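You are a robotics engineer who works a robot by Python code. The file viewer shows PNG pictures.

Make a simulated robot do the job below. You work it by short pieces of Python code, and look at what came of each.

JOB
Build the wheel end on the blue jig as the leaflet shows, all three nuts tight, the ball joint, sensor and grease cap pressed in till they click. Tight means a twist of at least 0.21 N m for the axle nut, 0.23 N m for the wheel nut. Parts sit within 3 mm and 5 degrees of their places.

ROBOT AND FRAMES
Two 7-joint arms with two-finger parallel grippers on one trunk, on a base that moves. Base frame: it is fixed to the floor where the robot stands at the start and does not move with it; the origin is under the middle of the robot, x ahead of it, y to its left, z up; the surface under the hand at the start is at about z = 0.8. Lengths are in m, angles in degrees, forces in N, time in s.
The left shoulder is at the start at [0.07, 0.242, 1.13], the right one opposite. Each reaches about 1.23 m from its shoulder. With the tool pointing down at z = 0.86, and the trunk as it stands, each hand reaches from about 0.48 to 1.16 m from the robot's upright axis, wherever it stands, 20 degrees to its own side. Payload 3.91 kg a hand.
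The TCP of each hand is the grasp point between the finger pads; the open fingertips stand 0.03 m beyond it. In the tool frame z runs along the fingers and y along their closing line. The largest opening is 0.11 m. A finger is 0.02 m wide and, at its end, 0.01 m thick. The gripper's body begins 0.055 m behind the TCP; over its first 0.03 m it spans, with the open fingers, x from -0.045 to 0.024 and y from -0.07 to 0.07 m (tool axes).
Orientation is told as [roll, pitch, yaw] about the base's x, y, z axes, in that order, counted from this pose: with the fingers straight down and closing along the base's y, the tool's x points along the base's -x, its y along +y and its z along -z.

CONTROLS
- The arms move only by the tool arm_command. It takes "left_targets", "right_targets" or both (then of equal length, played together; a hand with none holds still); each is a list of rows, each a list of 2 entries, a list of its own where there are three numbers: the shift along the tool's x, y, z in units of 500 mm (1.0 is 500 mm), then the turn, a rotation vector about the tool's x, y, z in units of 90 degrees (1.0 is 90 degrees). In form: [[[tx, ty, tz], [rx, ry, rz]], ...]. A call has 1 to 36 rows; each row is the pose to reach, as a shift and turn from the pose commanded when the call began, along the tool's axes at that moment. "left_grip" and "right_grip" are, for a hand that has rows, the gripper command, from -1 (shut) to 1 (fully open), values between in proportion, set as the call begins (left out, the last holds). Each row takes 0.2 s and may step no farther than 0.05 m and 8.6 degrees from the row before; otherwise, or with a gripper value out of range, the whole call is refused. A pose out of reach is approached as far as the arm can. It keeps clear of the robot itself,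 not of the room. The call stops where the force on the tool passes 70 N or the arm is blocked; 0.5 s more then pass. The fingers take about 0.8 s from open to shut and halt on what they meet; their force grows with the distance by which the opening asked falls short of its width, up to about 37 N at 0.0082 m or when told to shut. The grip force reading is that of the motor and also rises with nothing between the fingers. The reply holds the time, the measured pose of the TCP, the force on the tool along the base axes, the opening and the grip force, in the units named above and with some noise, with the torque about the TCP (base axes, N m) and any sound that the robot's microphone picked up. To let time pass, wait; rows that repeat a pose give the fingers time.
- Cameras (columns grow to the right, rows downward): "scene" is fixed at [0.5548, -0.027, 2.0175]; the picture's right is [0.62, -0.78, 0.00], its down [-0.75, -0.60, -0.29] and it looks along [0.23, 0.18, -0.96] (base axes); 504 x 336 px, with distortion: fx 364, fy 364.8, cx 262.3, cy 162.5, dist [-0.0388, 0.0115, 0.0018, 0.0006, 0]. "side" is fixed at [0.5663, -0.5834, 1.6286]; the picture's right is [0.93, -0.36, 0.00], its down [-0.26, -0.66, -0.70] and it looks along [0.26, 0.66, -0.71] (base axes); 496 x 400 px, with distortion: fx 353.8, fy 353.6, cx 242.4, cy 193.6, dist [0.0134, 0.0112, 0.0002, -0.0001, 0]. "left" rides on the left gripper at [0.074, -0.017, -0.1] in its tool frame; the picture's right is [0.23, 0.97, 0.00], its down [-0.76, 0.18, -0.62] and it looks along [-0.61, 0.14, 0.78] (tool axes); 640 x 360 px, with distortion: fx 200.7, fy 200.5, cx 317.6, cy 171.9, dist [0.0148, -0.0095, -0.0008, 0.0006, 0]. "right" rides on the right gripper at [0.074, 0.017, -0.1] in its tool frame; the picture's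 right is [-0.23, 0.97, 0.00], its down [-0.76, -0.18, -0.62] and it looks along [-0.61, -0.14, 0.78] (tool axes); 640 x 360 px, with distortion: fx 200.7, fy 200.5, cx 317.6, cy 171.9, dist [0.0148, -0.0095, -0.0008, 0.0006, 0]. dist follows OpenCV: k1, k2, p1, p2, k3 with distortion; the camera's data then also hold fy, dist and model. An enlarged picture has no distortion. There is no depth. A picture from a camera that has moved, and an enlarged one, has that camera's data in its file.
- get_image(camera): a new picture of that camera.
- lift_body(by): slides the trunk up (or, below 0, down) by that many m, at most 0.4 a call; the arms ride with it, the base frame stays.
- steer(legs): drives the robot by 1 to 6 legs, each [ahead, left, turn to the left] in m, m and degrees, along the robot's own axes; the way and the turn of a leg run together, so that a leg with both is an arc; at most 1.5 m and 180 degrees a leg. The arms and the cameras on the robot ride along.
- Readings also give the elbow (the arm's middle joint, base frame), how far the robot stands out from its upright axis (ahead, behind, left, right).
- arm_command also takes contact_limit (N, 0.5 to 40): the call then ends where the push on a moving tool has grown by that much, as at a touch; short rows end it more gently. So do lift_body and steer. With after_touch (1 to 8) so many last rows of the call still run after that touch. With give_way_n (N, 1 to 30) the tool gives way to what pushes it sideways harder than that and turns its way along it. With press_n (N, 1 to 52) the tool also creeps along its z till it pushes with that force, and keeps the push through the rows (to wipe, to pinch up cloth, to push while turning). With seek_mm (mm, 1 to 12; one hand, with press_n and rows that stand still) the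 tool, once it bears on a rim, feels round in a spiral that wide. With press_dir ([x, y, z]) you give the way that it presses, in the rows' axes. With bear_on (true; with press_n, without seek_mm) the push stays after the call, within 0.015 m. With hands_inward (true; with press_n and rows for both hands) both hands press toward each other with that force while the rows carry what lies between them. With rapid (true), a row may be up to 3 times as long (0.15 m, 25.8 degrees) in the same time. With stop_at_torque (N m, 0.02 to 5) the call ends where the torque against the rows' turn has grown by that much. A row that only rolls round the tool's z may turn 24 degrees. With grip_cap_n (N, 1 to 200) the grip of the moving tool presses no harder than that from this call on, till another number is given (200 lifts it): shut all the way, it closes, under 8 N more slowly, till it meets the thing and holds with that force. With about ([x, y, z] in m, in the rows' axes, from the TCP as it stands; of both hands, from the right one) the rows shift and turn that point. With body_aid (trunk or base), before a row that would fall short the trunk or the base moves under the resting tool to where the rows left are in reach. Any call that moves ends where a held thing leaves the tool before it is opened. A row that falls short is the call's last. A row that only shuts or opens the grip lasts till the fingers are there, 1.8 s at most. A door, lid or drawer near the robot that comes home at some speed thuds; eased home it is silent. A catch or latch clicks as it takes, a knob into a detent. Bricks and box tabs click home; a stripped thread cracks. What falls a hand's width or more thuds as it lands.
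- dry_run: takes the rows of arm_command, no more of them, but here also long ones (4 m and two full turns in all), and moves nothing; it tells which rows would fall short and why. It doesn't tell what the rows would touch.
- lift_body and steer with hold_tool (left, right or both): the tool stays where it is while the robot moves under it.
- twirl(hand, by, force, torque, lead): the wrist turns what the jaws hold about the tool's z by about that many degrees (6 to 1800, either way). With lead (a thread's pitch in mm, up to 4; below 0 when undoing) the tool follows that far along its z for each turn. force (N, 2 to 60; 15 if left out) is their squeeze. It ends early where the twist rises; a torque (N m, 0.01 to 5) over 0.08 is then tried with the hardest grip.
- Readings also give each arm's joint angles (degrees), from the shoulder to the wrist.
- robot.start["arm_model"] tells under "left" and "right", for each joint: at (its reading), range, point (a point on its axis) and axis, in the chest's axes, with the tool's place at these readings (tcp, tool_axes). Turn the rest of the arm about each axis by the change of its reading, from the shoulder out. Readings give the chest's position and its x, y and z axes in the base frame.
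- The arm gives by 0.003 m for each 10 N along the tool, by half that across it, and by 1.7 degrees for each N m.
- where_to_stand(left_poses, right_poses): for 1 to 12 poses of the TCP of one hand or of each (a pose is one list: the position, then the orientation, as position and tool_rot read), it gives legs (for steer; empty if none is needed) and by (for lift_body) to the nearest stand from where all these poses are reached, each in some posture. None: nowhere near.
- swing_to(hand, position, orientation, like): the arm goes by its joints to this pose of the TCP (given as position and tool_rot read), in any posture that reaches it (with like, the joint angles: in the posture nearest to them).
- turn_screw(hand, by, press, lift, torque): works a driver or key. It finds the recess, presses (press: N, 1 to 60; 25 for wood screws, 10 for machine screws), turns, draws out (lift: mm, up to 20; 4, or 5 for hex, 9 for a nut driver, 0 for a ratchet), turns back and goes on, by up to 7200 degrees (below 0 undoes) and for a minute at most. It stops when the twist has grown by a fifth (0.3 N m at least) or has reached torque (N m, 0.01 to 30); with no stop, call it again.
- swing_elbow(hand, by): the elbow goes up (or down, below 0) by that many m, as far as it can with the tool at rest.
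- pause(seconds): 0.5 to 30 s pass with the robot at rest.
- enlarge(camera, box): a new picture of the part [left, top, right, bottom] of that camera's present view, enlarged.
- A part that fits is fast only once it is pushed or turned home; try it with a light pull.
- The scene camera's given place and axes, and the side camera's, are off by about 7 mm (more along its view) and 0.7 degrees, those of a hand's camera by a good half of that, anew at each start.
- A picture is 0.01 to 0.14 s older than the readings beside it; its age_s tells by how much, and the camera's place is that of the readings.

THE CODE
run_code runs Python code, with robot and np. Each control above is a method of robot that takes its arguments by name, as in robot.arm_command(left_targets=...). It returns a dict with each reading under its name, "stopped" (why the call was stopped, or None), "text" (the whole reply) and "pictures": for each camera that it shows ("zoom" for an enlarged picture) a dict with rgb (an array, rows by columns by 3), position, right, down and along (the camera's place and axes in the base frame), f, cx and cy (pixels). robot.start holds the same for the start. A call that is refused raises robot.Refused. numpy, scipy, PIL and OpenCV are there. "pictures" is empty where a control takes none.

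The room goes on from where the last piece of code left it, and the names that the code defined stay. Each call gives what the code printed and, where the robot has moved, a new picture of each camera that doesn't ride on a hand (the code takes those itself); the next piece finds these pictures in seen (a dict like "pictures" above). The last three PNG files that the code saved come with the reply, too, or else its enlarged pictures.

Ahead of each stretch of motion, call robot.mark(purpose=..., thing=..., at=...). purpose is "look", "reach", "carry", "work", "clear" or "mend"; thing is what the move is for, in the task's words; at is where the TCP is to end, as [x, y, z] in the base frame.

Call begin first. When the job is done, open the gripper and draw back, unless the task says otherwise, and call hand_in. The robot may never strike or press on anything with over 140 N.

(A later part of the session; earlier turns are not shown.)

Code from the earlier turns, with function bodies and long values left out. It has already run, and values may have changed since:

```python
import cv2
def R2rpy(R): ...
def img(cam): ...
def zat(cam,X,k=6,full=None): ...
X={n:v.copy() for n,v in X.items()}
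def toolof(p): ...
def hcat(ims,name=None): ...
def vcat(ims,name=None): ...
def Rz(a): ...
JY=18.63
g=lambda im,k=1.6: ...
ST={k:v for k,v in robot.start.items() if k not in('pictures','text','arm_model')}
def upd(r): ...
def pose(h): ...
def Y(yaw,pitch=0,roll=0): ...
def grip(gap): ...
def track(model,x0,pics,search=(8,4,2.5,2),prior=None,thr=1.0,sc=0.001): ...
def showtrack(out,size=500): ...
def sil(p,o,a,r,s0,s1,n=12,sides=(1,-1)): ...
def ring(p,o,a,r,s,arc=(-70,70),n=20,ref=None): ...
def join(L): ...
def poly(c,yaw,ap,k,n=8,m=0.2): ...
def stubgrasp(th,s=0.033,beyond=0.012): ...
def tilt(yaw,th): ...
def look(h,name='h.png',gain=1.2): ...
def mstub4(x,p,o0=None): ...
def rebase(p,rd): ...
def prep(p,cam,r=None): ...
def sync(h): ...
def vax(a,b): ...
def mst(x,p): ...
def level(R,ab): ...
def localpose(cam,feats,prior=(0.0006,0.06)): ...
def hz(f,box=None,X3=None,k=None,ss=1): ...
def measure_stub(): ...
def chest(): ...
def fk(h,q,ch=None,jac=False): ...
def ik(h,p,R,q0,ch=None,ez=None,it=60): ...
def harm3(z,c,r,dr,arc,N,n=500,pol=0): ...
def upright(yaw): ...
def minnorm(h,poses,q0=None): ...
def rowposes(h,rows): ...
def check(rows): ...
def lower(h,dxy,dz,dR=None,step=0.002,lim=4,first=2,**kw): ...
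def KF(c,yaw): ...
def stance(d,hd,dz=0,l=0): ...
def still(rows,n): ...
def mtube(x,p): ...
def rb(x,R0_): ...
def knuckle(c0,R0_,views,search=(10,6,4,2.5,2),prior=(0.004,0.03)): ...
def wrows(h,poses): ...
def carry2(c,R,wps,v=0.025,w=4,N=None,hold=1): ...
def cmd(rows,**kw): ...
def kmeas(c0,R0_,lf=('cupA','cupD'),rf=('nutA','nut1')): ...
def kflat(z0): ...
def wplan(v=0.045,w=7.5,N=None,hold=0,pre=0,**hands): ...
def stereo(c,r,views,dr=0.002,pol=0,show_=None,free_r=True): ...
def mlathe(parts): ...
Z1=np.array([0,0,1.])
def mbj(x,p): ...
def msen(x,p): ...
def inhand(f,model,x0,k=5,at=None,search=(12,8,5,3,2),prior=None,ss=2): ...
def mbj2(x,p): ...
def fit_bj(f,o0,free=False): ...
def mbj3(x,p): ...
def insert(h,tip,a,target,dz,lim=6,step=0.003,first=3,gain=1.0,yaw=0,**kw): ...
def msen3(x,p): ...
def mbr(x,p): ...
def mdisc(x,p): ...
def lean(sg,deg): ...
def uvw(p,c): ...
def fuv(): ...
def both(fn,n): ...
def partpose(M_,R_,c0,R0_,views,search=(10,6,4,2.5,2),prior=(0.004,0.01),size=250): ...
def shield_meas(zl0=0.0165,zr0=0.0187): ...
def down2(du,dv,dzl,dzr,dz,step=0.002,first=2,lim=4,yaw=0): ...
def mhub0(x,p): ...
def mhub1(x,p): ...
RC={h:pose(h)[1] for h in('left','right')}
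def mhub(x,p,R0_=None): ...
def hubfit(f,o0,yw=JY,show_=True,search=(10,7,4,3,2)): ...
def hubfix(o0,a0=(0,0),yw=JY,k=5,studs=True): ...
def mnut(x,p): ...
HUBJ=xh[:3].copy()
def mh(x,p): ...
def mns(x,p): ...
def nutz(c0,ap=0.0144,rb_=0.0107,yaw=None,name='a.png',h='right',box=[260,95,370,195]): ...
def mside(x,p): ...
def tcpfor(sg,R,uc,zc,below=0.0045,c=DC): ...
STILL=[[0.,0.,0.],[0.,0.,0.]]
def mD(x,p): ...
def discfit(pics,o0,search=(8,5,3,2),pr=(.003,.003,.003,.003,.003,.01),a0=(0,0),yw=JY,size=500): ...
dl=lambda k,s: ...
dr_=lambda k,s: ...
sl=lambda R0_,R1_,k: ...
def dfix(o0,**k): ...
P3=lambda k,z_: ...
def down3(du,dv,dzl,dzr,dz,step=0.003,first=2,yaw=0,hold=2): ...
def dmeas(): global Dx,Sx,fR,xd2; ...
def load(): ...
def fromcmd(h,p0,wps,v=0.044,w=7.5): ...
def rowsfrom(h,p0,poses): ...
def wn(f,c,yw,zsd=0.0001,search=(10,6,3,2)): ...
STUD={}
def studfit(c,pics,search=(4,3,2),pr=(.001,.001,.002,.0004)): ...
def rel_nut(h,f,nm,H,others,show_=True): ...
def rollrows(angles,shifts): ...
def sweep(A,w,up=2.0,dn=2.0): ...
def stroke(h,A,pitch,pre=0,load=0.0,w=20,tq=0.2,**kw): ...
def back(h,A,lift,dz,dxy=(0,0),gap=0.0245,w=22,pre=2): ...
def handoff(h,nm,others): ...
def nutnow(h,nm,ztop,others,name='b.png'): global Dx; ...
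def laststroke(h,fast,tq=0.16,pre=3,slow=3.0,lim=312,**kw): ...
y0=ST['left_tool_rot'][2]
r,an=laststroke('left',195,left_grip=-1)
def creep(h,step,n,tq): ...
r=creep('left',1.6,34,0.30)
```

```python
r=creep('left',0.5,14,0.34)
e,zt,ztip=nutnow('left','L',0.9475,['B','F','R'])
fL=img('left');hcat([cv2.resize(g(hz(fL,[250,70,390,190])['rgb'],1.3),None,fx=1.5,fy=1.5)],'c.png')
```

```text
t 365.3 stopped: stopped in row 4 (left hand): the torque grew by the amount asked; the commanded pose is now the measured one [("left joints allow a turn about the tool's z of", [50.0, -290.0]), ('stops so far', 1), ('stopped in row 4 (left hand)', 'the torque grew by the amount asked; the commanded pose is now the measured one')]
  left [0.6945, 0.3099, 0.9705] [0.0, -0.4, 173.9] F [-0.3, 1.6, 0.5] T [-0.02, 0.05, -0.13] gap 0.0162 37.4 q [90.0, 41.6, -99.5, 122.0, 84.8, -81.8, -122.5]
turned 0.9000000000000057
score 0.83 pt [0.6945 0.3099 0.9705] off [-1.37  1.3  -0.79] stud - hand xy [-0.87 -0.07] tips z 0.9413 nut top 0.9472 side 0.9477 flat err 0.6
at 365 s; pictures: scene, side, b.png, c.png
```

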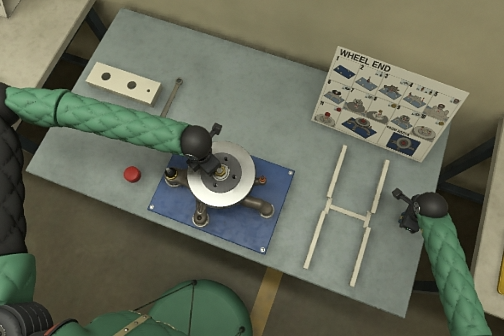

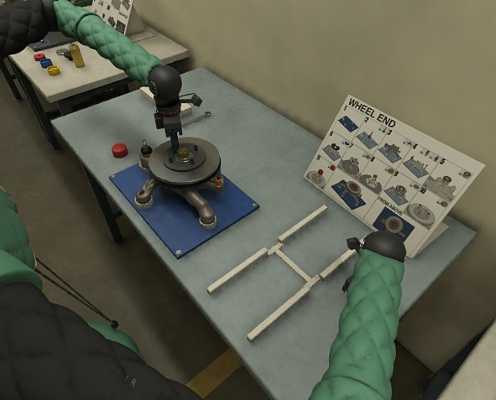

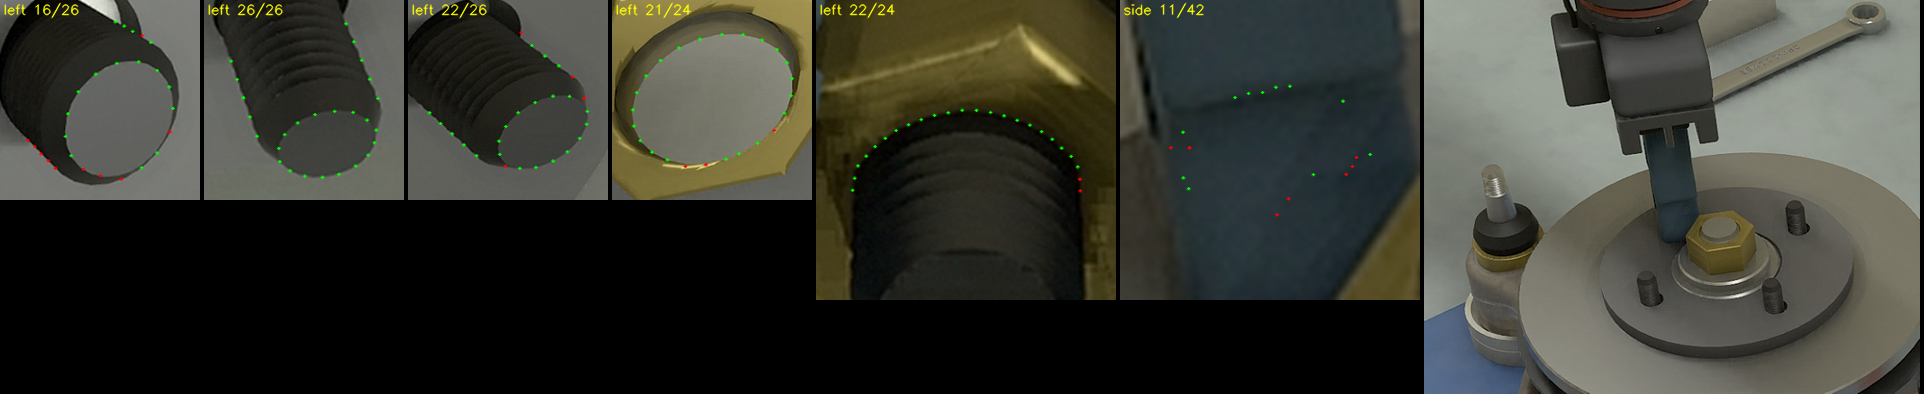

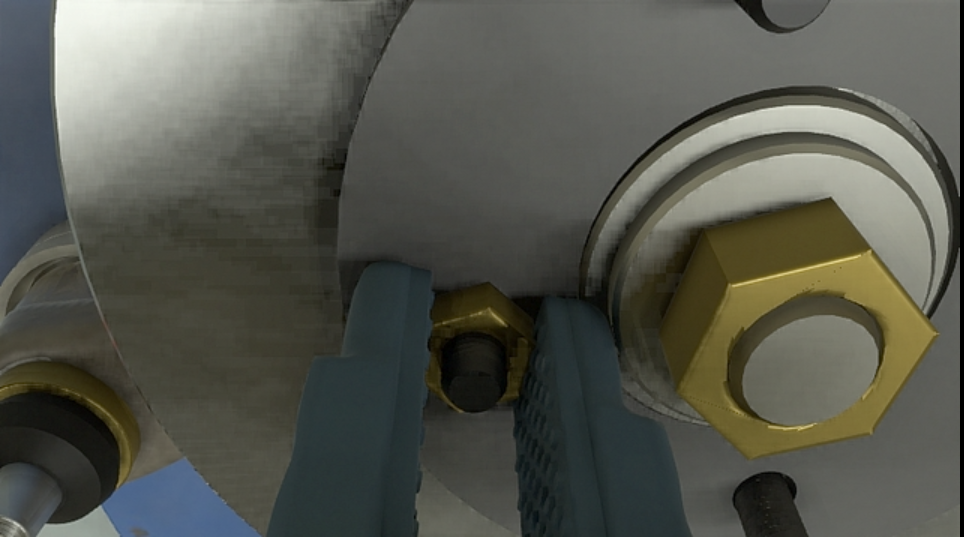

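```python
for i in range(2):
    r=upd(robot.pause(seconds=0.5));print(r['left_ft_torque'],r['left_ft_force'],r['left_tool_rot'],r['left_joint angles'][-1],r['right_ft_torque'])
```

```text
[0.07, 0.01, -0.04] [0.5, 2.4, 1.7] [0.0, -0.4, 173.9] -122.4 [-0.01, -0.03, -0.01]
[0.05, -0.1, -0.14] [0.2, 1.6, 0.2] [0.1, -0.3, 173.9] -122.4 [0.01, -0.01, 0.0]
at 366 s; pictures: scene, side
```

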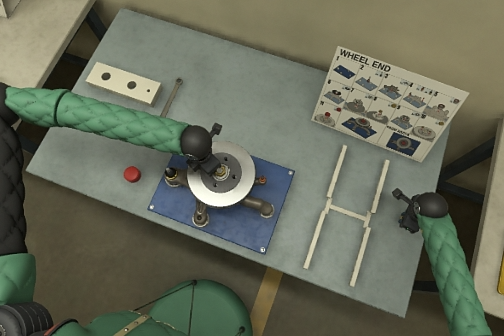

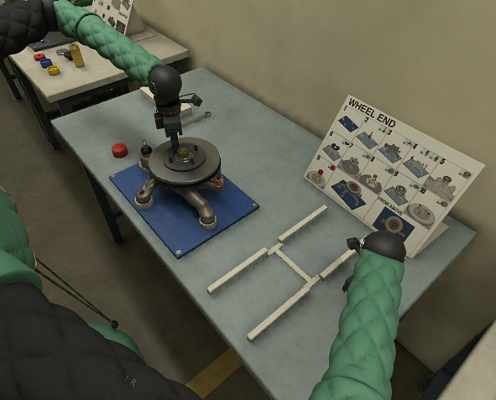

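```python
def snug(h,deg):
    r=cmd({h+'_targets':rollrows([deg*0.5,deg,deg,deg],[[0,0,0]]*4)});T=[r[h+'_ft_torque'][2]]
    r=upd(robot.pause(seconds=0.5));T.append(r[h+'_ft_torque'][2]);print('Tz',T,r[h+'_tool_rot']);return np.mean(T)
tz=snug('left',0.8)
```

```text
t 367.2 stopped: None [('left_mean force', [-0.15, 2.48, 0.86]), ('right_mean force', [0.07, 0.04, -0.1]), ("left joints allow a turn about the tool's z of", [40.0, -300.0]), ('stops so far', 1)]
  left [0.6945, 0.3099, 0.9705] [0.0, -0.3, 173.8] F [0.8, 1.8, 1.3] T [-0.16, 0.0, 0.25] gap 0.0162 37.2 q [90.0, 41.6, -99.6, 122.1, 84.7, -81.8, -122.5]
Tz [0.25, 0.21] [0.0, -0.3, 173.7]
at 368 s; pictures: scene, side
```

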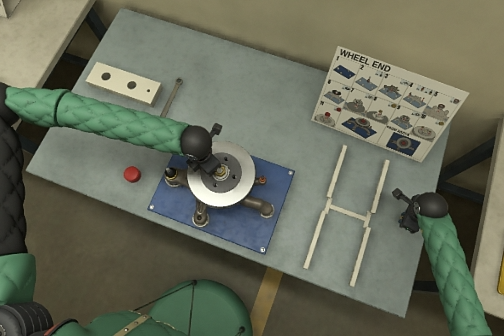

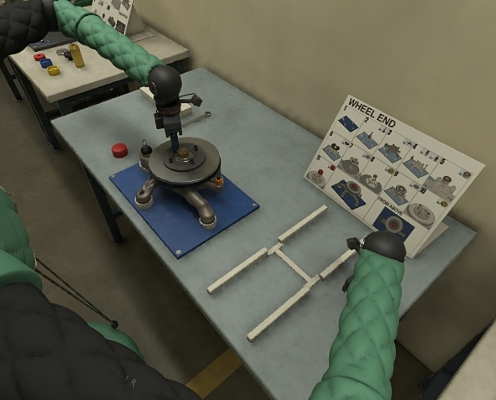

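```python
tz=snug('left',0.35)
```

```text
t 368.6 stopped: None [('left_mean force', [0.38, 2.28, 0.32]), ('right_mean force', [0.03, 0.22, -0.36]), ("left joints allow a turn about the tool's z of", [40.0, -300.0]), ('stops so far', 1)]
  left [0.6945, 0.3098, 0.9705] [0.0, -0.3, 173.6] F [2.1, 0.8, 0.1] T [-0.11, 0.01, 0.19] gap 0.0162 37.3 q [90.0, 41.6, -99.6, 122.1, 84.7, -81.9, -122.7]
Tz [0.19, 0.12] [0.0, -0.4, 173.6]
at 369 s; pictures: scene, side
```

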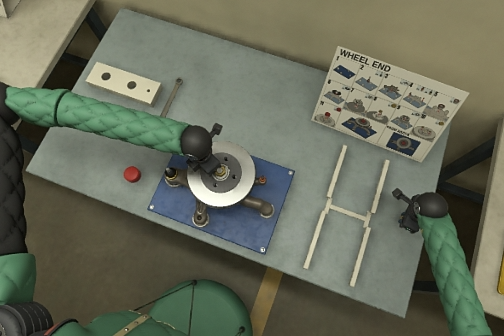

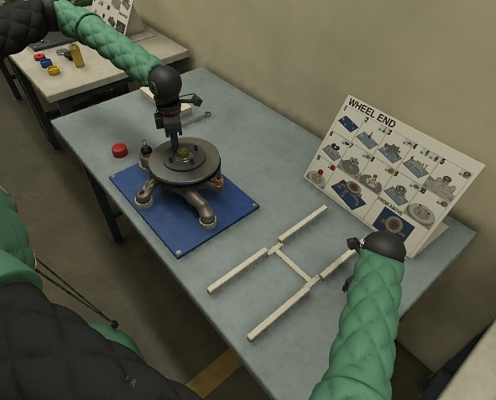

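```python
fa=img('left');za=hz(fa,[290,125,350,170])
r=creep('left',0.5,16,0.33)
fb=img('left');zb_=hz(fb,[290,125,350,170])
print(R2rpy(toolof(fa)[0]),R2rpy(toolof(fb)[0]))
hcat([g(za['rgb'],1.6),g(zb_['rgb'],1.6)],'c.png')
```

```text
t 374.4 stopped: stopped in row 13 (left hand): the torque grew by the amount asked; the commanded pose is now the measured one [("left joints allow a turn about the tool's z of", [40.0, -300.0]), ('stops so far', 1), ('stopped in row 13 (left hand)', 'the torque grew by the amount asked; the commanded pose is now the measured one')]
  left [0.6946, 0.3098, 0.9706] [0.0, -0.3, 167.8] F [-0.1, 1.3, 1.7] T [-0.05, 0.01, 0.04] gap 0.016 37.1 q [90.0, 41.5, -99.5, 122.0, 84.7, -82.0, -128.4]
turned 5.799999999999983
[  0.0339  -0.3945 173.5967] [  0.0209  -0.4083 167.8435]
at 374 s; pictures: scene, side, c.png
```

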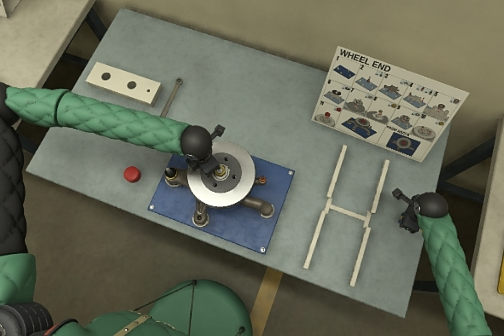

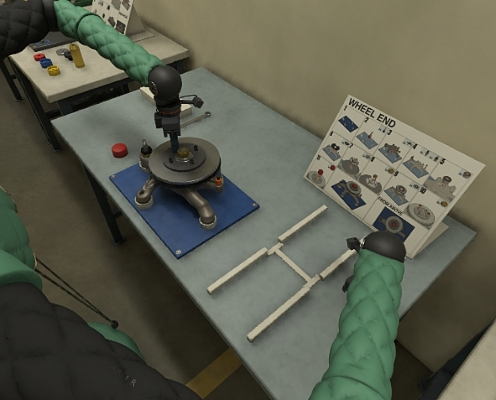

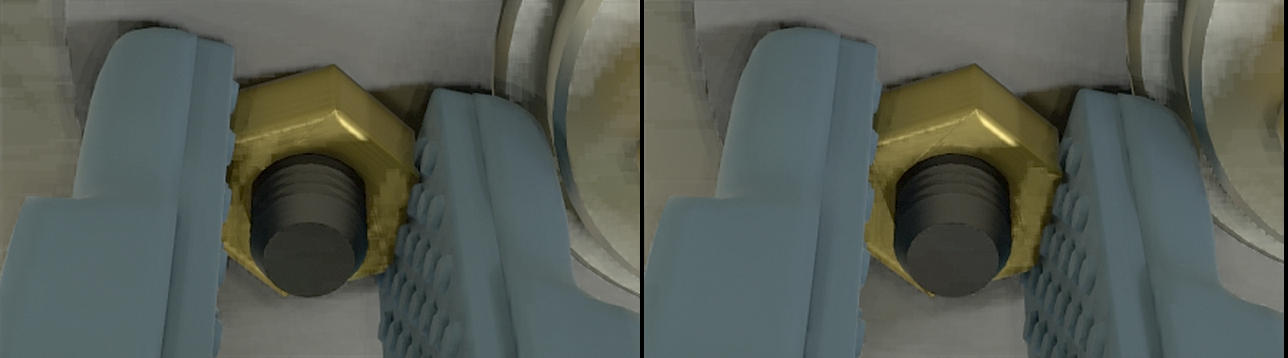

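```python
def push(h,deg,step=0.8,tq=0.75):
    y0=ST[h+'_tool_rot'][2];n=int(np.ceil(deg/step));an=deg*np.arange(1,n+1)/n
    r=cmd({h+'_targets':rollrows(an,[[0,0,0]]*n)},stop_at_torque=tq);print('turned',round((y0-ST[h+'_tool_rot'][2]+180)%360-180,1),'Tz',r[h+'_ft_torque'][2]);return r
r=push('left',4)
```

```text
t 376.1 stopped: None [("left joints allow a turn about the tool's z of", [30.0, -300.0]), ('stops so far', 1)]
  left [0.6947, 0.3097, 0.9706] [-0.2, -0.4, 164.8] F [-0.9, 2.2, 1.7] T [0.03, -0.06, 0.51] gap 0.0161 37.1 q [90.0, 41.5, -99.6, 122.1, 84.6, -82.1, -131.3]
turned 3.0 Tz 0.51
at 376 s; pictures: scene, side
```

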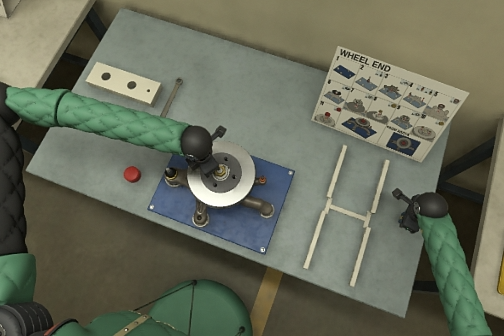

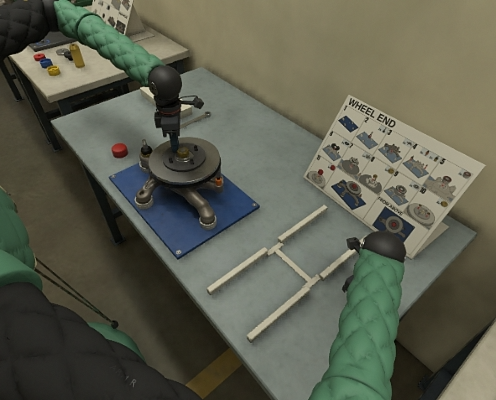

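```python
CAP=X['cap'].copy();YC=JY-135
pl,Rl=pose('left');pr,Rr=pose('right');RC['right']=Rr;RC['left']=Rz(-0.9)@Rl
hc=np.r_[CAP[:2],0.887];YS=51
H2=np.array([0.0010,-0.0001,0.0218])
hv=STUD['R']+[0,0,0.007+0.030]-Y(YS)@np.array([H2[0],H2[1],0])
rows=wplan(left=[(pl+[0,0,0.05],Rl,0.02),(np.r_[pl[:2]*0.4+hc[:2]*0.6,1.015],None,0.06),(hc+[0,0,0.04],Y(YC),0.03),(hc,Y(YC))],
           right=[(pr+[0,0,0.05],Rr,0.03),(np.r_[pr[:2]*0.6+hv[:2]*0.4,1.02],None,0.1),(hv+[0,0,0.03],Y(YS),0.02),(hv,Y(YS))],pre=2,hold=1,v=0.042,w=7.8)
ok=check(rows)
for a,b in zip(rowposes('left',rows),rowposes('right',rows)): print(np.round(uvw(a[0],np.r_[HUBJ[:2],0])),round(R2rpy(a[1])[2]),np.round(uvw(b[0],np.r_[HUBJ[:2],0])),round(R2rpy(b[1])[2]))
```

```text
left 25 rows; end q [  83.   75. -105.  131.   74.  -75.  -75.] margin [77. 65. 42. 11. 75. 31. 39.] elbow end [0.14 0.83 1.22] min z 1.22
right 25 rows; end q [  77.   31.  -83.  117. -100.   95. -129.] margin [91. 54. 64. 25. 63. 18. 43.] elbow end [ 0.79 -0.27  1.14] min z 1.14
every row is in reach
[-46.  -1. 971.] 165 [612.  94. 830.] -80
[-46.  -1. 971.] 165 [612.  94. 830.] -80
[-46.  -1. 977.] 165 [612.  94. 840.] -80
[-46.  -1. 997.] 165 [609.  93. 869.] -80
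[ -53.   -3. 1017.] 166 [589.  90. 894.] -74
[ -68.   -8. 1020.] 171 [559.  85. 912.] -67
[ -87.  -14. 1019.] 176 [530.  80. 931.] -59
[-105.  -21. 1019.] -180 [501.  75. 949.] -52
[-123.  -27. 1018.] -175 [471.  71. 967.] -44
[-141.  -33. 1017.] -170 [442.  66. 984.] -37
[-159.  -39. 1016.] -165 [411.  61. 997.] -29
[-177.  -45. 1014.] -160 [ 380.   55. 1008.] -22
[-194.  -51. 1010.] -155 [ 347.   50. 1015.] -15
[-210.  -57. 1004.] -150 [ 314.   45. 1020.] -7
[-226.  -62.  996.] -146 [ 280.   39. 1021.] 0
[-241.  -67.  986.] -141 [ 246.   33. 1021.] 8
[-256.  -72.  975.] -136 [ 211.   28. 1021.] 15
[-270.  -77.  963.] -131 [ 177.   22. 1022.] 22
[-285.  -82.  951.] -126 [ 143.   16. 1022.] 30
[-299.  -87.  939.] -121 [ 108.   11. 1022.] 37
[-308.  -90.  925.] -117 [  74.    5. 1023.] 45
[-314.  -92.  904.] -116 [  50.    1. 1018.] 51
[-314.  -92.  891.] -116 [  45.    0. 1000.] 51
[-314.  -92.  887.] -116 [ 45.   0. 993.] 51
[-314.  -92.  887.] -116 [ 45.   0. 993.] 51
at 376 s; pictures: scene, side
```

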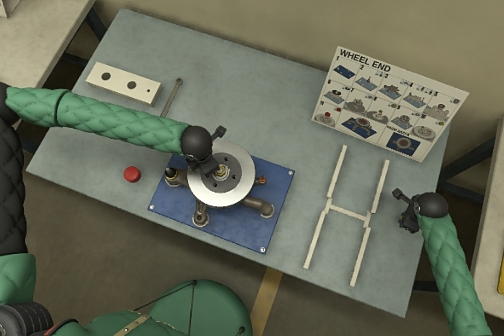

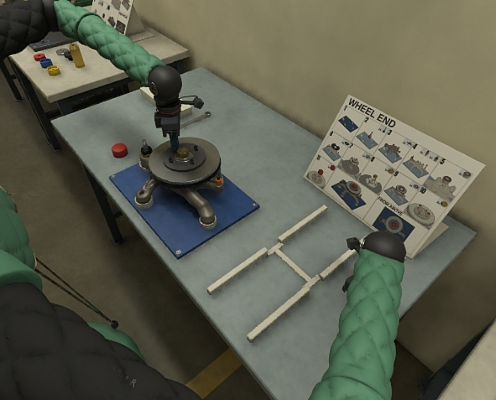

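```python
rows={k:[STILL]+v for k,v in rows.items()}
robot.mark(purpose='carry',thing='wheel nut',at=[float(v) for v in hv])
r=cmd(rows,left_grip=grip(0.0197));print(ST['left_elbow'],ST['right_elbow'])
fR=img('right');fL=look('left','c.png');Dx=img('side');Sx=img('scene')
hcat([cv2.resize(g(hz(fR,[250,70,390,190])['rgb'],1.3),None,fx=1.5,fy=1.5),cv2.resize(g(zat('side',STUD['R'],6,Dx)['rgb'],1.4),None,fx=1.5,fy=1.5)],'b.png')
```

```text
t 382.4 stopped: None [("left joints allow a turn about the tool's z of", [90.0, -250.0]), ("right joints allow a turn about the tool's z of", [300.0, -40.0]), ('stops so far', 1)]
  left [0.5276, 0.538, 0.8873] [0.1, -0.4, -117.5] F [-0.2, -0.6, 0.8] T [-0.01, -0.02, 0.0] gap 0.0192 0.1 q [83.4, 74.5, -104.8, 131.8, 74.1, -75.2, -75.1]
  right [0.7249, 0.2247, 0.995] [0.0, 0.1, 51.0] F [0.4, -0.4, 0.0] T [0.02, -0.03, 0.0] gap 0.0162 37.1 q [77.9, 31.7, -83.0, 118.1, -99.2, 95.2, -128.5]
[0.1396, 0.8323, 1.2182] [0.7886, -0.2725, 1.1501]
left cam pose [0.5276 0.538  0.8873] [   0.1647   -0.4007 -117.4847]
at 382 s; pictures: scene, side, c.png, b.png
```

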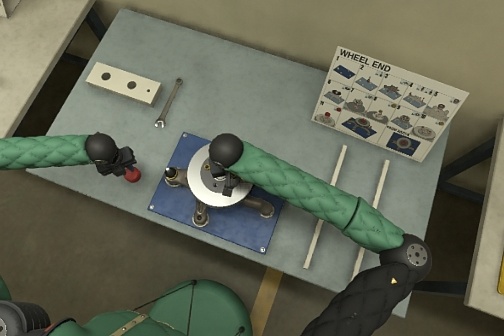

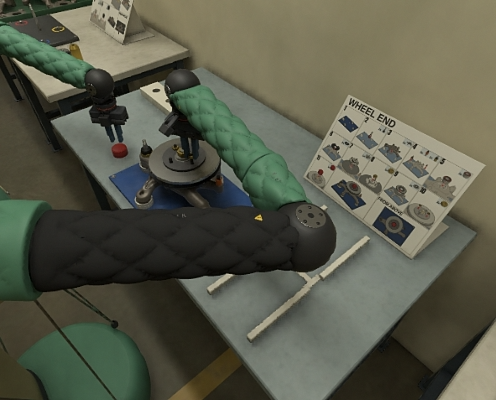

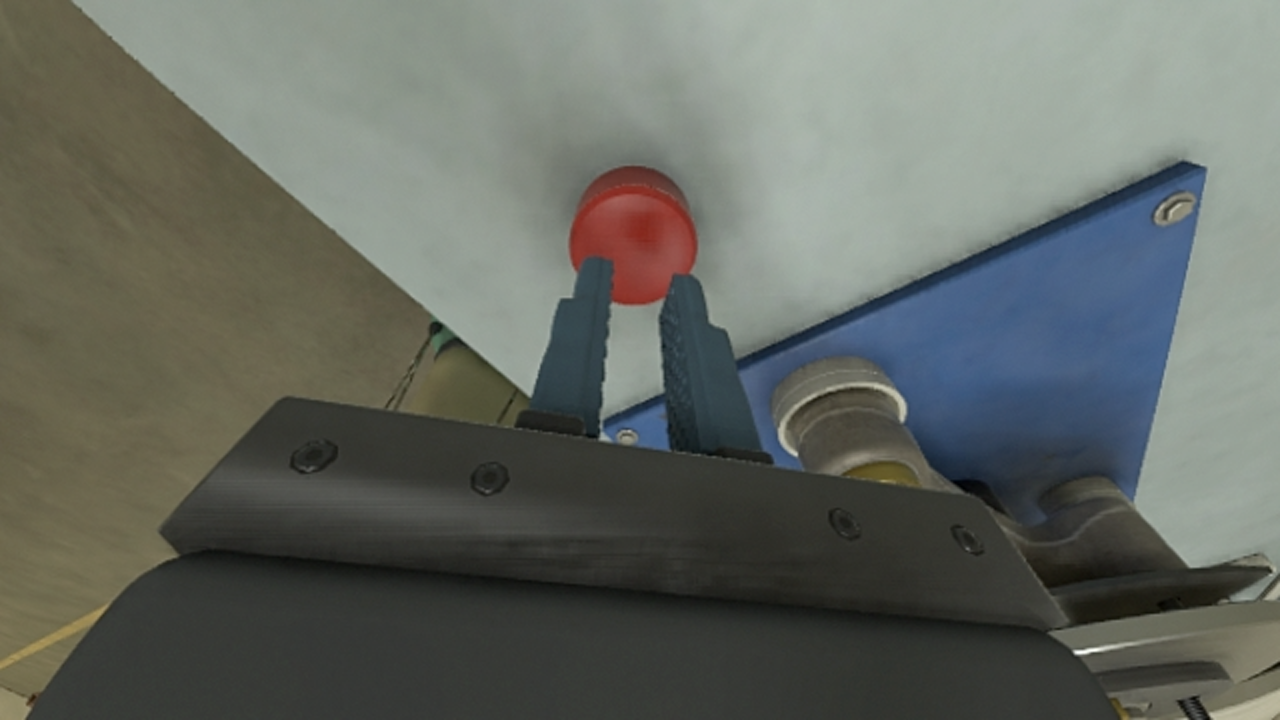

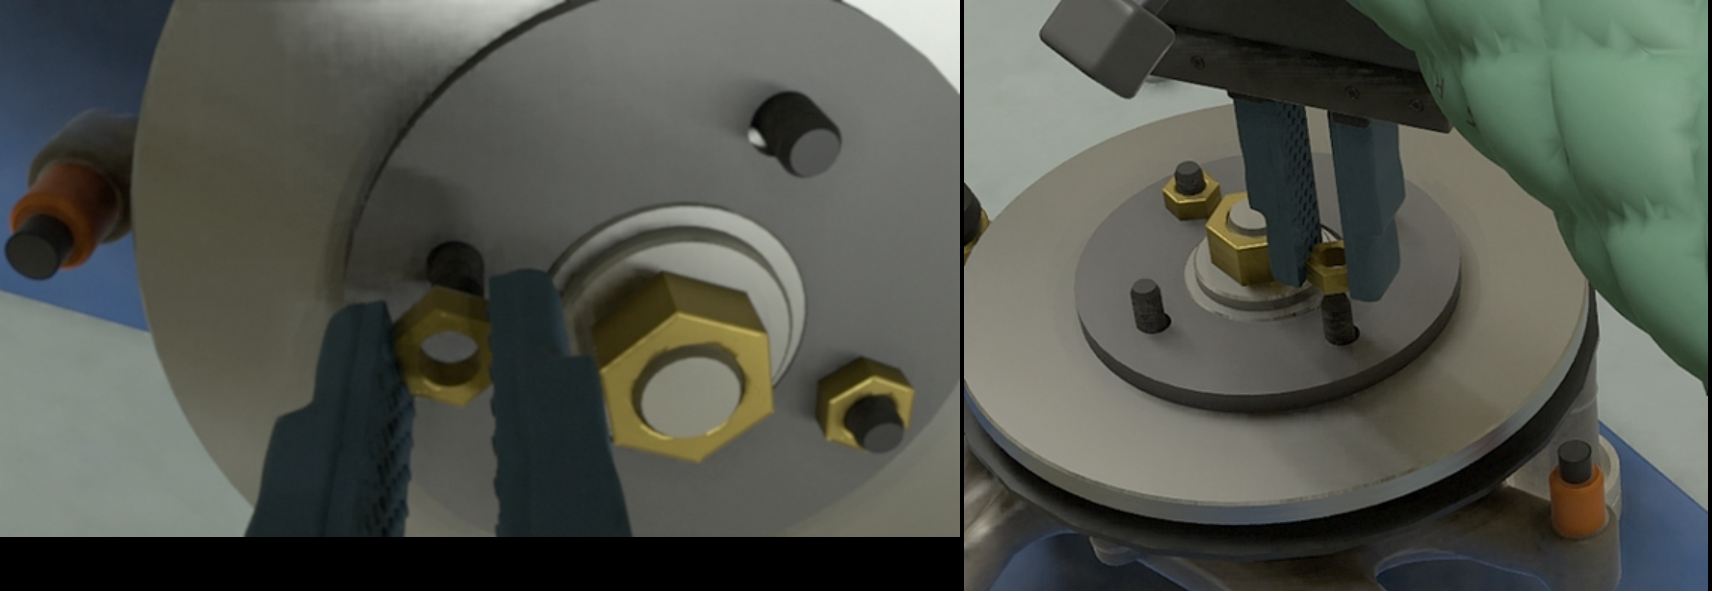

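```python
fR,(sc_,offR,o1)=handoff('right','R',['F','L','B']);print(sc_,offR*1000)
Rt,pt=toolof(fR);c=pt+Rt@H2;yw=np.radians(R2rpy(Rt)[2]+90)
zh_=hz(fR,X3=c,k=6,ss=2);zd=zat('side',c,6,Dx)
def m2(x,p):
    o=x[:3]+(offR if p['cam']=='right' else 0);return join([ring(p,o,Z1,0.0054,0,(-180,170),24),poly(o,x[3],0.0083,6,5,0.25)])
xq,sd,o2=track(m2,[*(c-offR),yw],[zh_,zd],search=(4,3,2),prior=np.array([.001,.001,.001,.03]))
print('nut top',xq[:3],'rel stud',np.round((xq[:3]-STUD['R'])*1000,2),'in hand',Rt.T@(xq[:3]+offR-pt),'sd',np.round(sd*1000,2))
def mcap(x,p):
    o=x[:3];L=[sil(p,o,Z1,x[3],-0.024,-0.004,6),ring(p,o,Z1,x[3],-x[4],(-60,60),16),ring(p,o,Z1,x[3]-0.001,-0.0005,(120,240),14)]
    return join(L)
zc=hz(fL,X3=CAP-[0,0,0.01],k=4,ss=1.5);zcd=zat('side',CAP,6,Dx);zcs=zat('scene',CAP,6,Sx)
xc,sd,o3=track(mcap,[*CAP,0.0265,0.0295],[zc,zcd],search=(6,4,2),prior=np.array([.002,.002,.001,.0005,.001]));print('cap',xc,np.round(sd*1000,2))
vcat([hcat(showtrack(o1,250)+showtrack(o2,400)),hcat(showtrack(o3,600))],'a.png')
```

```text
0.6078431372549019 [-0.1416  1.9637 -0.8013]
nut top [0.7249 0.2225 0.9727] rel stud [ 1.14 -0.82 16.74] in hand [ 0.0002 -0.0001  0.0231] sd [ 0.11  0.09  0.19 28.47]
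cap [0.5257 0.5376 0.8271 0.0268 0.0283] [0.06 0.05 0.13 0.06 0.23]
at 382 s; pictures: a.png
```

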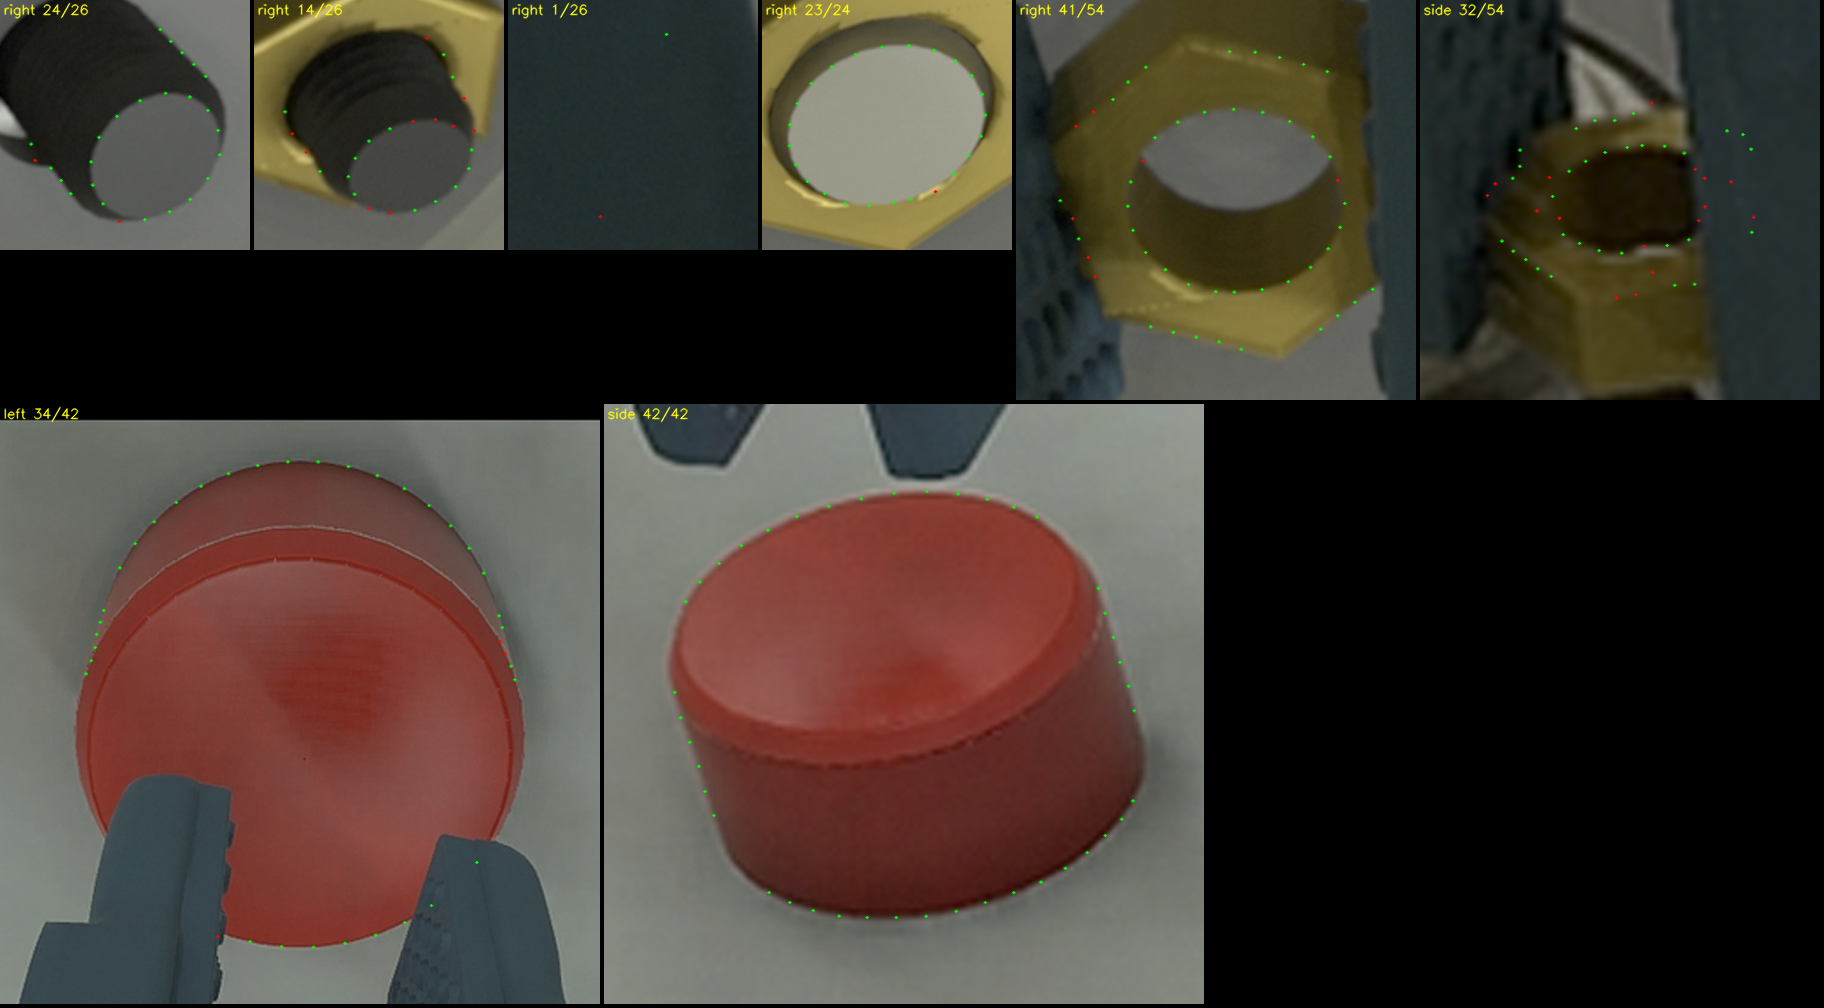

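```python
RC['right']=pose('right')[1];pr,Rr=pose('right')
tipn=xq[:3]+offR-[0,0,0.008]
r=insert('right',tipn,-Rr[:,2],STUD['R']+offR,0.022,lim=3.5,step=0.0018,first=2)
e,zt,ztip=nutnow('right','R',0.9536,['R','F'])
```

```text
t 385.3 stopped: stopped in row 12 (right hand): the force on the tool changed by as much as was asked; the commanded pose now lies on the row's line, as far along as the tool got [("right joints allow a turn about the tool's z of", [300.0, -40.0]), ('stops so far', 1), ('stopped in row 12 (right hand)', "the force on the tool changed by as much as was asked; the commanded pose now lies on the row's line, as far along as the tool got")]
  right [0.7233, 0.224, 0.978] [0.0, 0.2, 51.0] F [-3.3, 1.0, 1.6] T [0.01, 0.08, 0.0] gap 0.0162 36.8 q [76.8, 31.7, -83.9, 117.8, -100.6, 94.3, -128.7]
score 0.8 pt [0.7233 0.224  0.978 ] off [-0.5   0.5   0.76] stud - hand xy [ 0.07 -0.11] tips z 0.9472 nut top 0.9534 side 0.9534 flat err 0.5
at 385 s; pictures: scene, side, b.png
```

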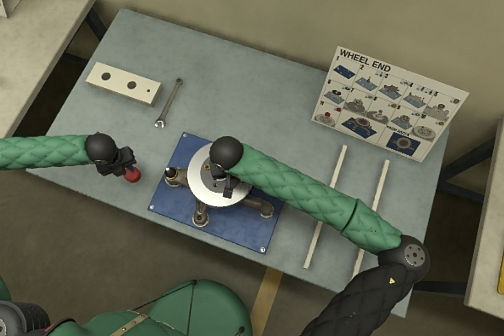

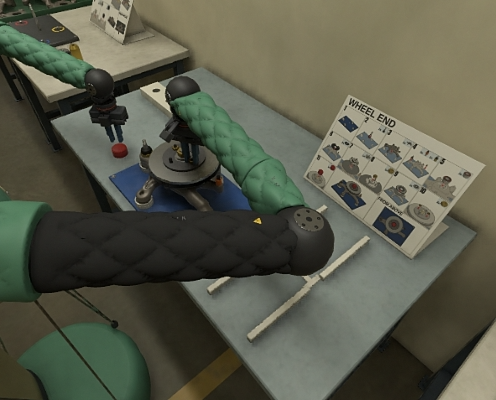

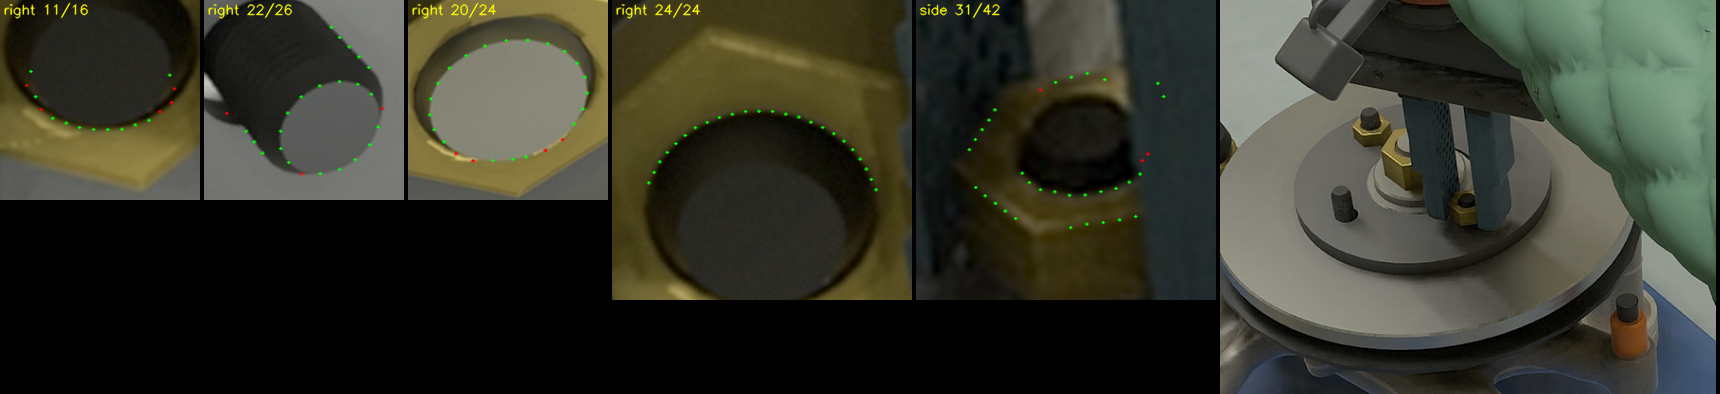

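```python
def back(h,A,lift,dz,dxy=(0,0),gap=0.0245,w=22,pre=2,win=12):
    an=np.r_[[0]*pre,sweep(A,w,up=3,dn=3),-abs(A)];sh=[];Rc=RC[h]
    for i,a in enumerate(an):
        k=min(1,(i+1)/pre) ; up_=0 if i<pre-1 else 1
        e=np.clip((abs(a)-(abs(A)-win))/win,0,1)
        sh.append(Rc.T@np.array([dxy[0]*k,dxy[1]*k,up_*lift*(1-e)+dz*e]))
    r=cmd({h+'_targets':rollrows(an,sh)},**{h+'_grip':grip(gap)});print('elbow',ST[h+'_elbow']);return r
robot.mark(purpose='work',thing='wheel nut',at=[0.7235,0.2238,0.973])
r=stroke('right',276,0.0015,load=0.0002)
if r['stopped'] is None:
    r=back('right',-300,0.0022,0.0)
    e,zt,ztip=nutnow('right','R',0.9523,['R','F','B'])
```

```text
t 388.9 stopped: None [("right joints allow a turn about the tool's z of", [30.0, -320.0]), ('stops so far', 1)]
  right [0.7234, 0.2252, 0.976] [0.1, -0.1, 135.0] F [-5.1, -0.5, -1.6] T [0.11, 0.1, -0.04] gap 0.0162 37.0 q [68.1, 30.3, -74.4, 117.8, -105.0, 101.9, 145.5]
elbow [0.7687, -0.2659, 1.0749]
t 394.4 stopped: None [("right joints allow a turn about the tool's z of", [330.0, -20.0]), ('stops so far', 1)]
  right [0.7238, 0.2256, 0.976] [0.2, 0.2, 75.1] F [0.8, -0.4, 0.5] T [0.01, 0.01, -0.04] gap 0.0244 0.0 q [83.8, 31.9, -91.6, 117.9, -97.2, 87.9, -151.9]
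elbow [0.7925, -0.2758, 1.1934]
score 0.62 pt [0.7238 0.2256 0.976 ] off [0.12 1.62 0.01] stud - hand xy [ 0.2  -0.64] tips z 0.946 nut top 0.9523 side 0.9524 flat err -1.1
at 394 s; pictures: scene, side, b.png
```

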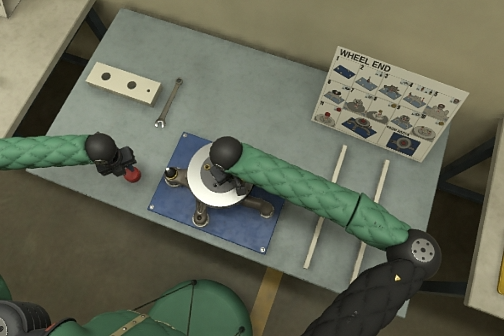

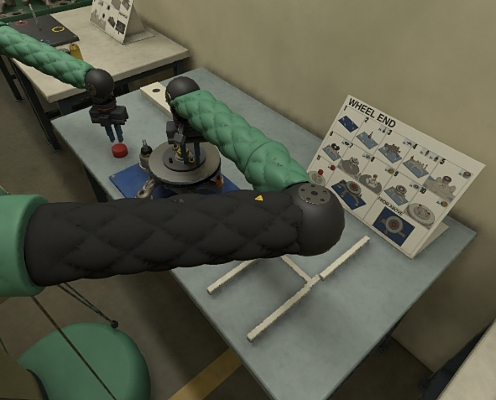

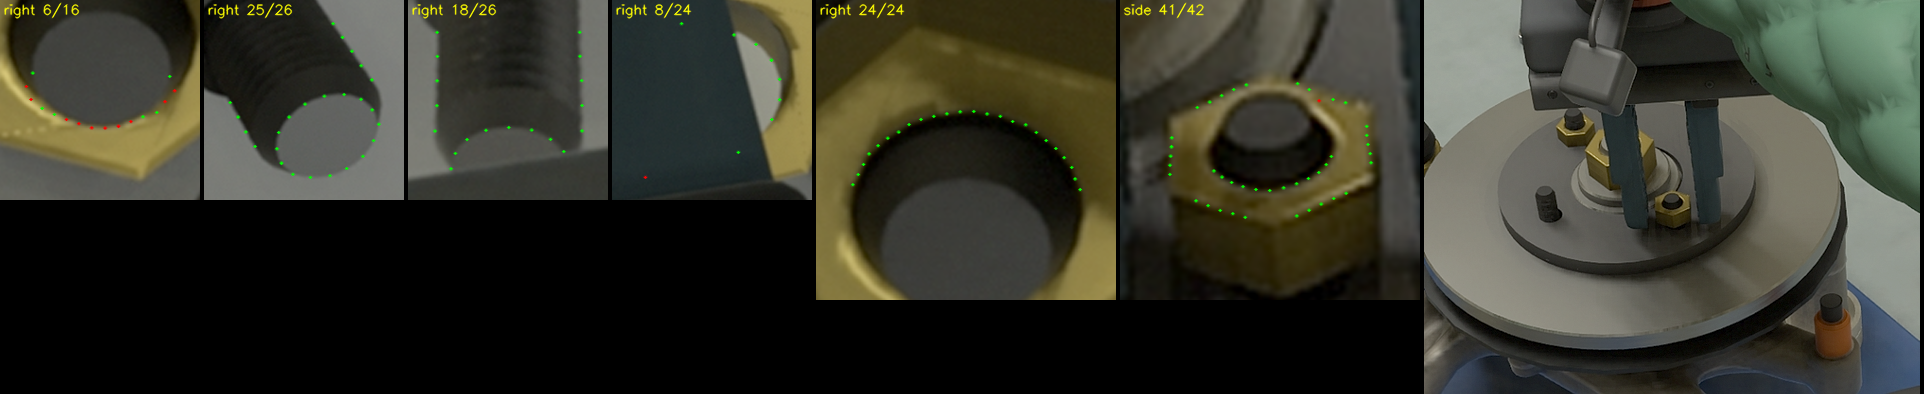

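```python
for i,(ztop,ztarget) in enumerate(((0.95105,0.9447),(0.9498,0.9440),(0.94855,0.9433))):
    r=stroke('right',300,0.0015,pre=3,right_grip=-1)
    if r['stopped'] is not None: break
    zend=ztip-0.00125
    r=back('right',-300,0.948-zend,ztarget-zend,dxy=tuple(np.clip(e*0.6,-0.0006,0.0006)))
    e,zt,ztip=nutnow('right','R',ztop,['R','F','B'],f'b{i}.png')
    if r['stopped'] is not None or np.linalg.norm(e)>0.0014 or abs(zt-ztop)>0.0005 or abs(ztip-ztarget)>0.0013: print('check');break
```

```text
t 398.9 stopped: None [("right joints allow a turn about the tool's z of", [30.0, -320.0]), ('stops so far', 1)]
  right [0.7232, 0.2245, 0.9746] [-0.2, -0.2, 134.7] F [-3.8, 2.2, 0.6] T [-0.01, 0.01, 0.02] gap 0.0162 36.8 q [67.6, 30.4, -73.9, 117.9, -105.6, 102.1, 145.5]
elbow [0.7678, -0.2716, 1.0719]
Traceback (most recent call last):
  File "code157", line 5, in <module>
    r=back('right',-300,0.948-zend,ztarget-zend,dxy=tuple(np.clip(e*0.6,-0.0006,0.0006)))
  File "code156", line 7, in back
    r=cmd({h+'_targets':rollrows(an,sh)},**{h+'_grip':grip(gap)});print('elbow',ST[h+'_elbow']);return r
  File "code56", line 13, in cmd
    r=_cmd(rows,**kw)
  File "code17", line 47, in cmd
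    r=upd(robot.arm_command(**rows,**kw));show(r,[h for h in('left','right') if h+'_targets' in rows]);return r
          ~~~~~~~~~~~~~~~~~^^^^^^^^^^^^^
Refused: row 18 steps farther than a row can; nothing moved
at 399 s; pictures: scene, side
```

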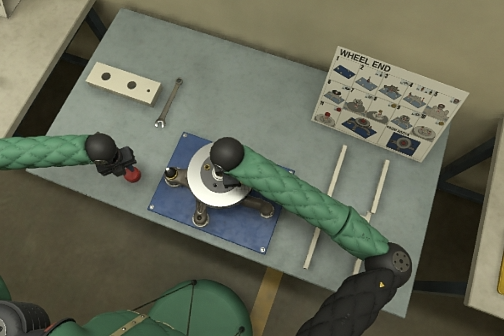

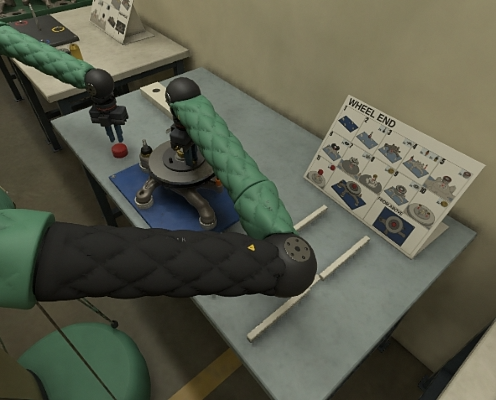

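```python
for i,(ztop,ztarget) in enumerate(((0.95105,0.9447),(0.9498,0.9440),(0.94855,0.9433))):
    if i>0:
        r=stroke('right',300,0.0015,pre=3,right_grip=-1)
        if r['stopped'] is not None: break
    zend=ztip-0.00125
    r=back('right',-300,0.948-zend,ztarget-zend,dxy=tuple(np.clip(e*0.6,-0.0006,0.0006)),win=4.8)
    e,zt,ztip=nutnow('right','R',ztop,['R','F','B'],f'b{i}.png')
    if r['stopped'] is not None or np.linalg.norm(e)>0.0014 or abs(zt-ztop)>0.0005 or abs(ztip-ztarget)>0.0013: print('check');break
```

```text
t 403.4 stopped: None [("right joints allow a turn about the tool's z of", [330.0, -20.0]), ('stops so far', 1)]
  right [0.7243, 0.2228, 0.9743] [-0.2, 0.0, 75.0] F [0.1, 0.1, 0.8] T [0.0, -0.01, -0.01] gap 0.0241 0.1 q [83.2, 32.1, -91.3, 117.9, -97.8, 88.2, -151.8]
elbow [0.7949, -0.2767, 1.189]
score 0.66 pt [0.7243 0.2228 0.9743] off [ 0.43  0.51 -0.28] stud - hand xy [-0.11  1.05] tips z 0.9446 nut top 0.9514 side 0.9511 flat err 0.2
t 408.1 stopped: None [("right joints allow a turn about the tool's z of", [30.0, -320.0]), ('stops so far', 1)]
  right [0.7247, 0.2235, 0.9723] [-0.1, 0.1, 134.9] F [0.2, 4.3, 0.5] T [0.05, 0.0, -0.01] gap 0.0163 36.9 q [70.3, 31.0, -77.1, 118.1, -104.5, 99.6, 146.0]
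elbow [0.7732, -0.2713, 1.0906]
t 413.2 stopped: None [("right joints allow a turn about the tool's z of", [330.0, -20.0]), ('stops so far', 1)]
  right [0.7239, 0.2242, 0.9746] [-0.1, 0.0, 74.9] F [-0.1, 0.1, 0.9] T [0.08, -0.07, -0.05] gap 0.024 0.1 q [84.2, 32.0, -92.5, 118.1, -97.6, 87.3, -151.4]
elbow [0.7935, -0.2727, 1.1951]
score 0.63 pt [0.7239 0.2242 0.9746] off [ 0.56  1.25 -0.03] stud - hand xy [0.37 0.38] tips z 0.9446 nut top 0.9505 side 0.9498 flat err -0.2
check
at 413 s; pictures: scene, side, b0.png, b1.png
```

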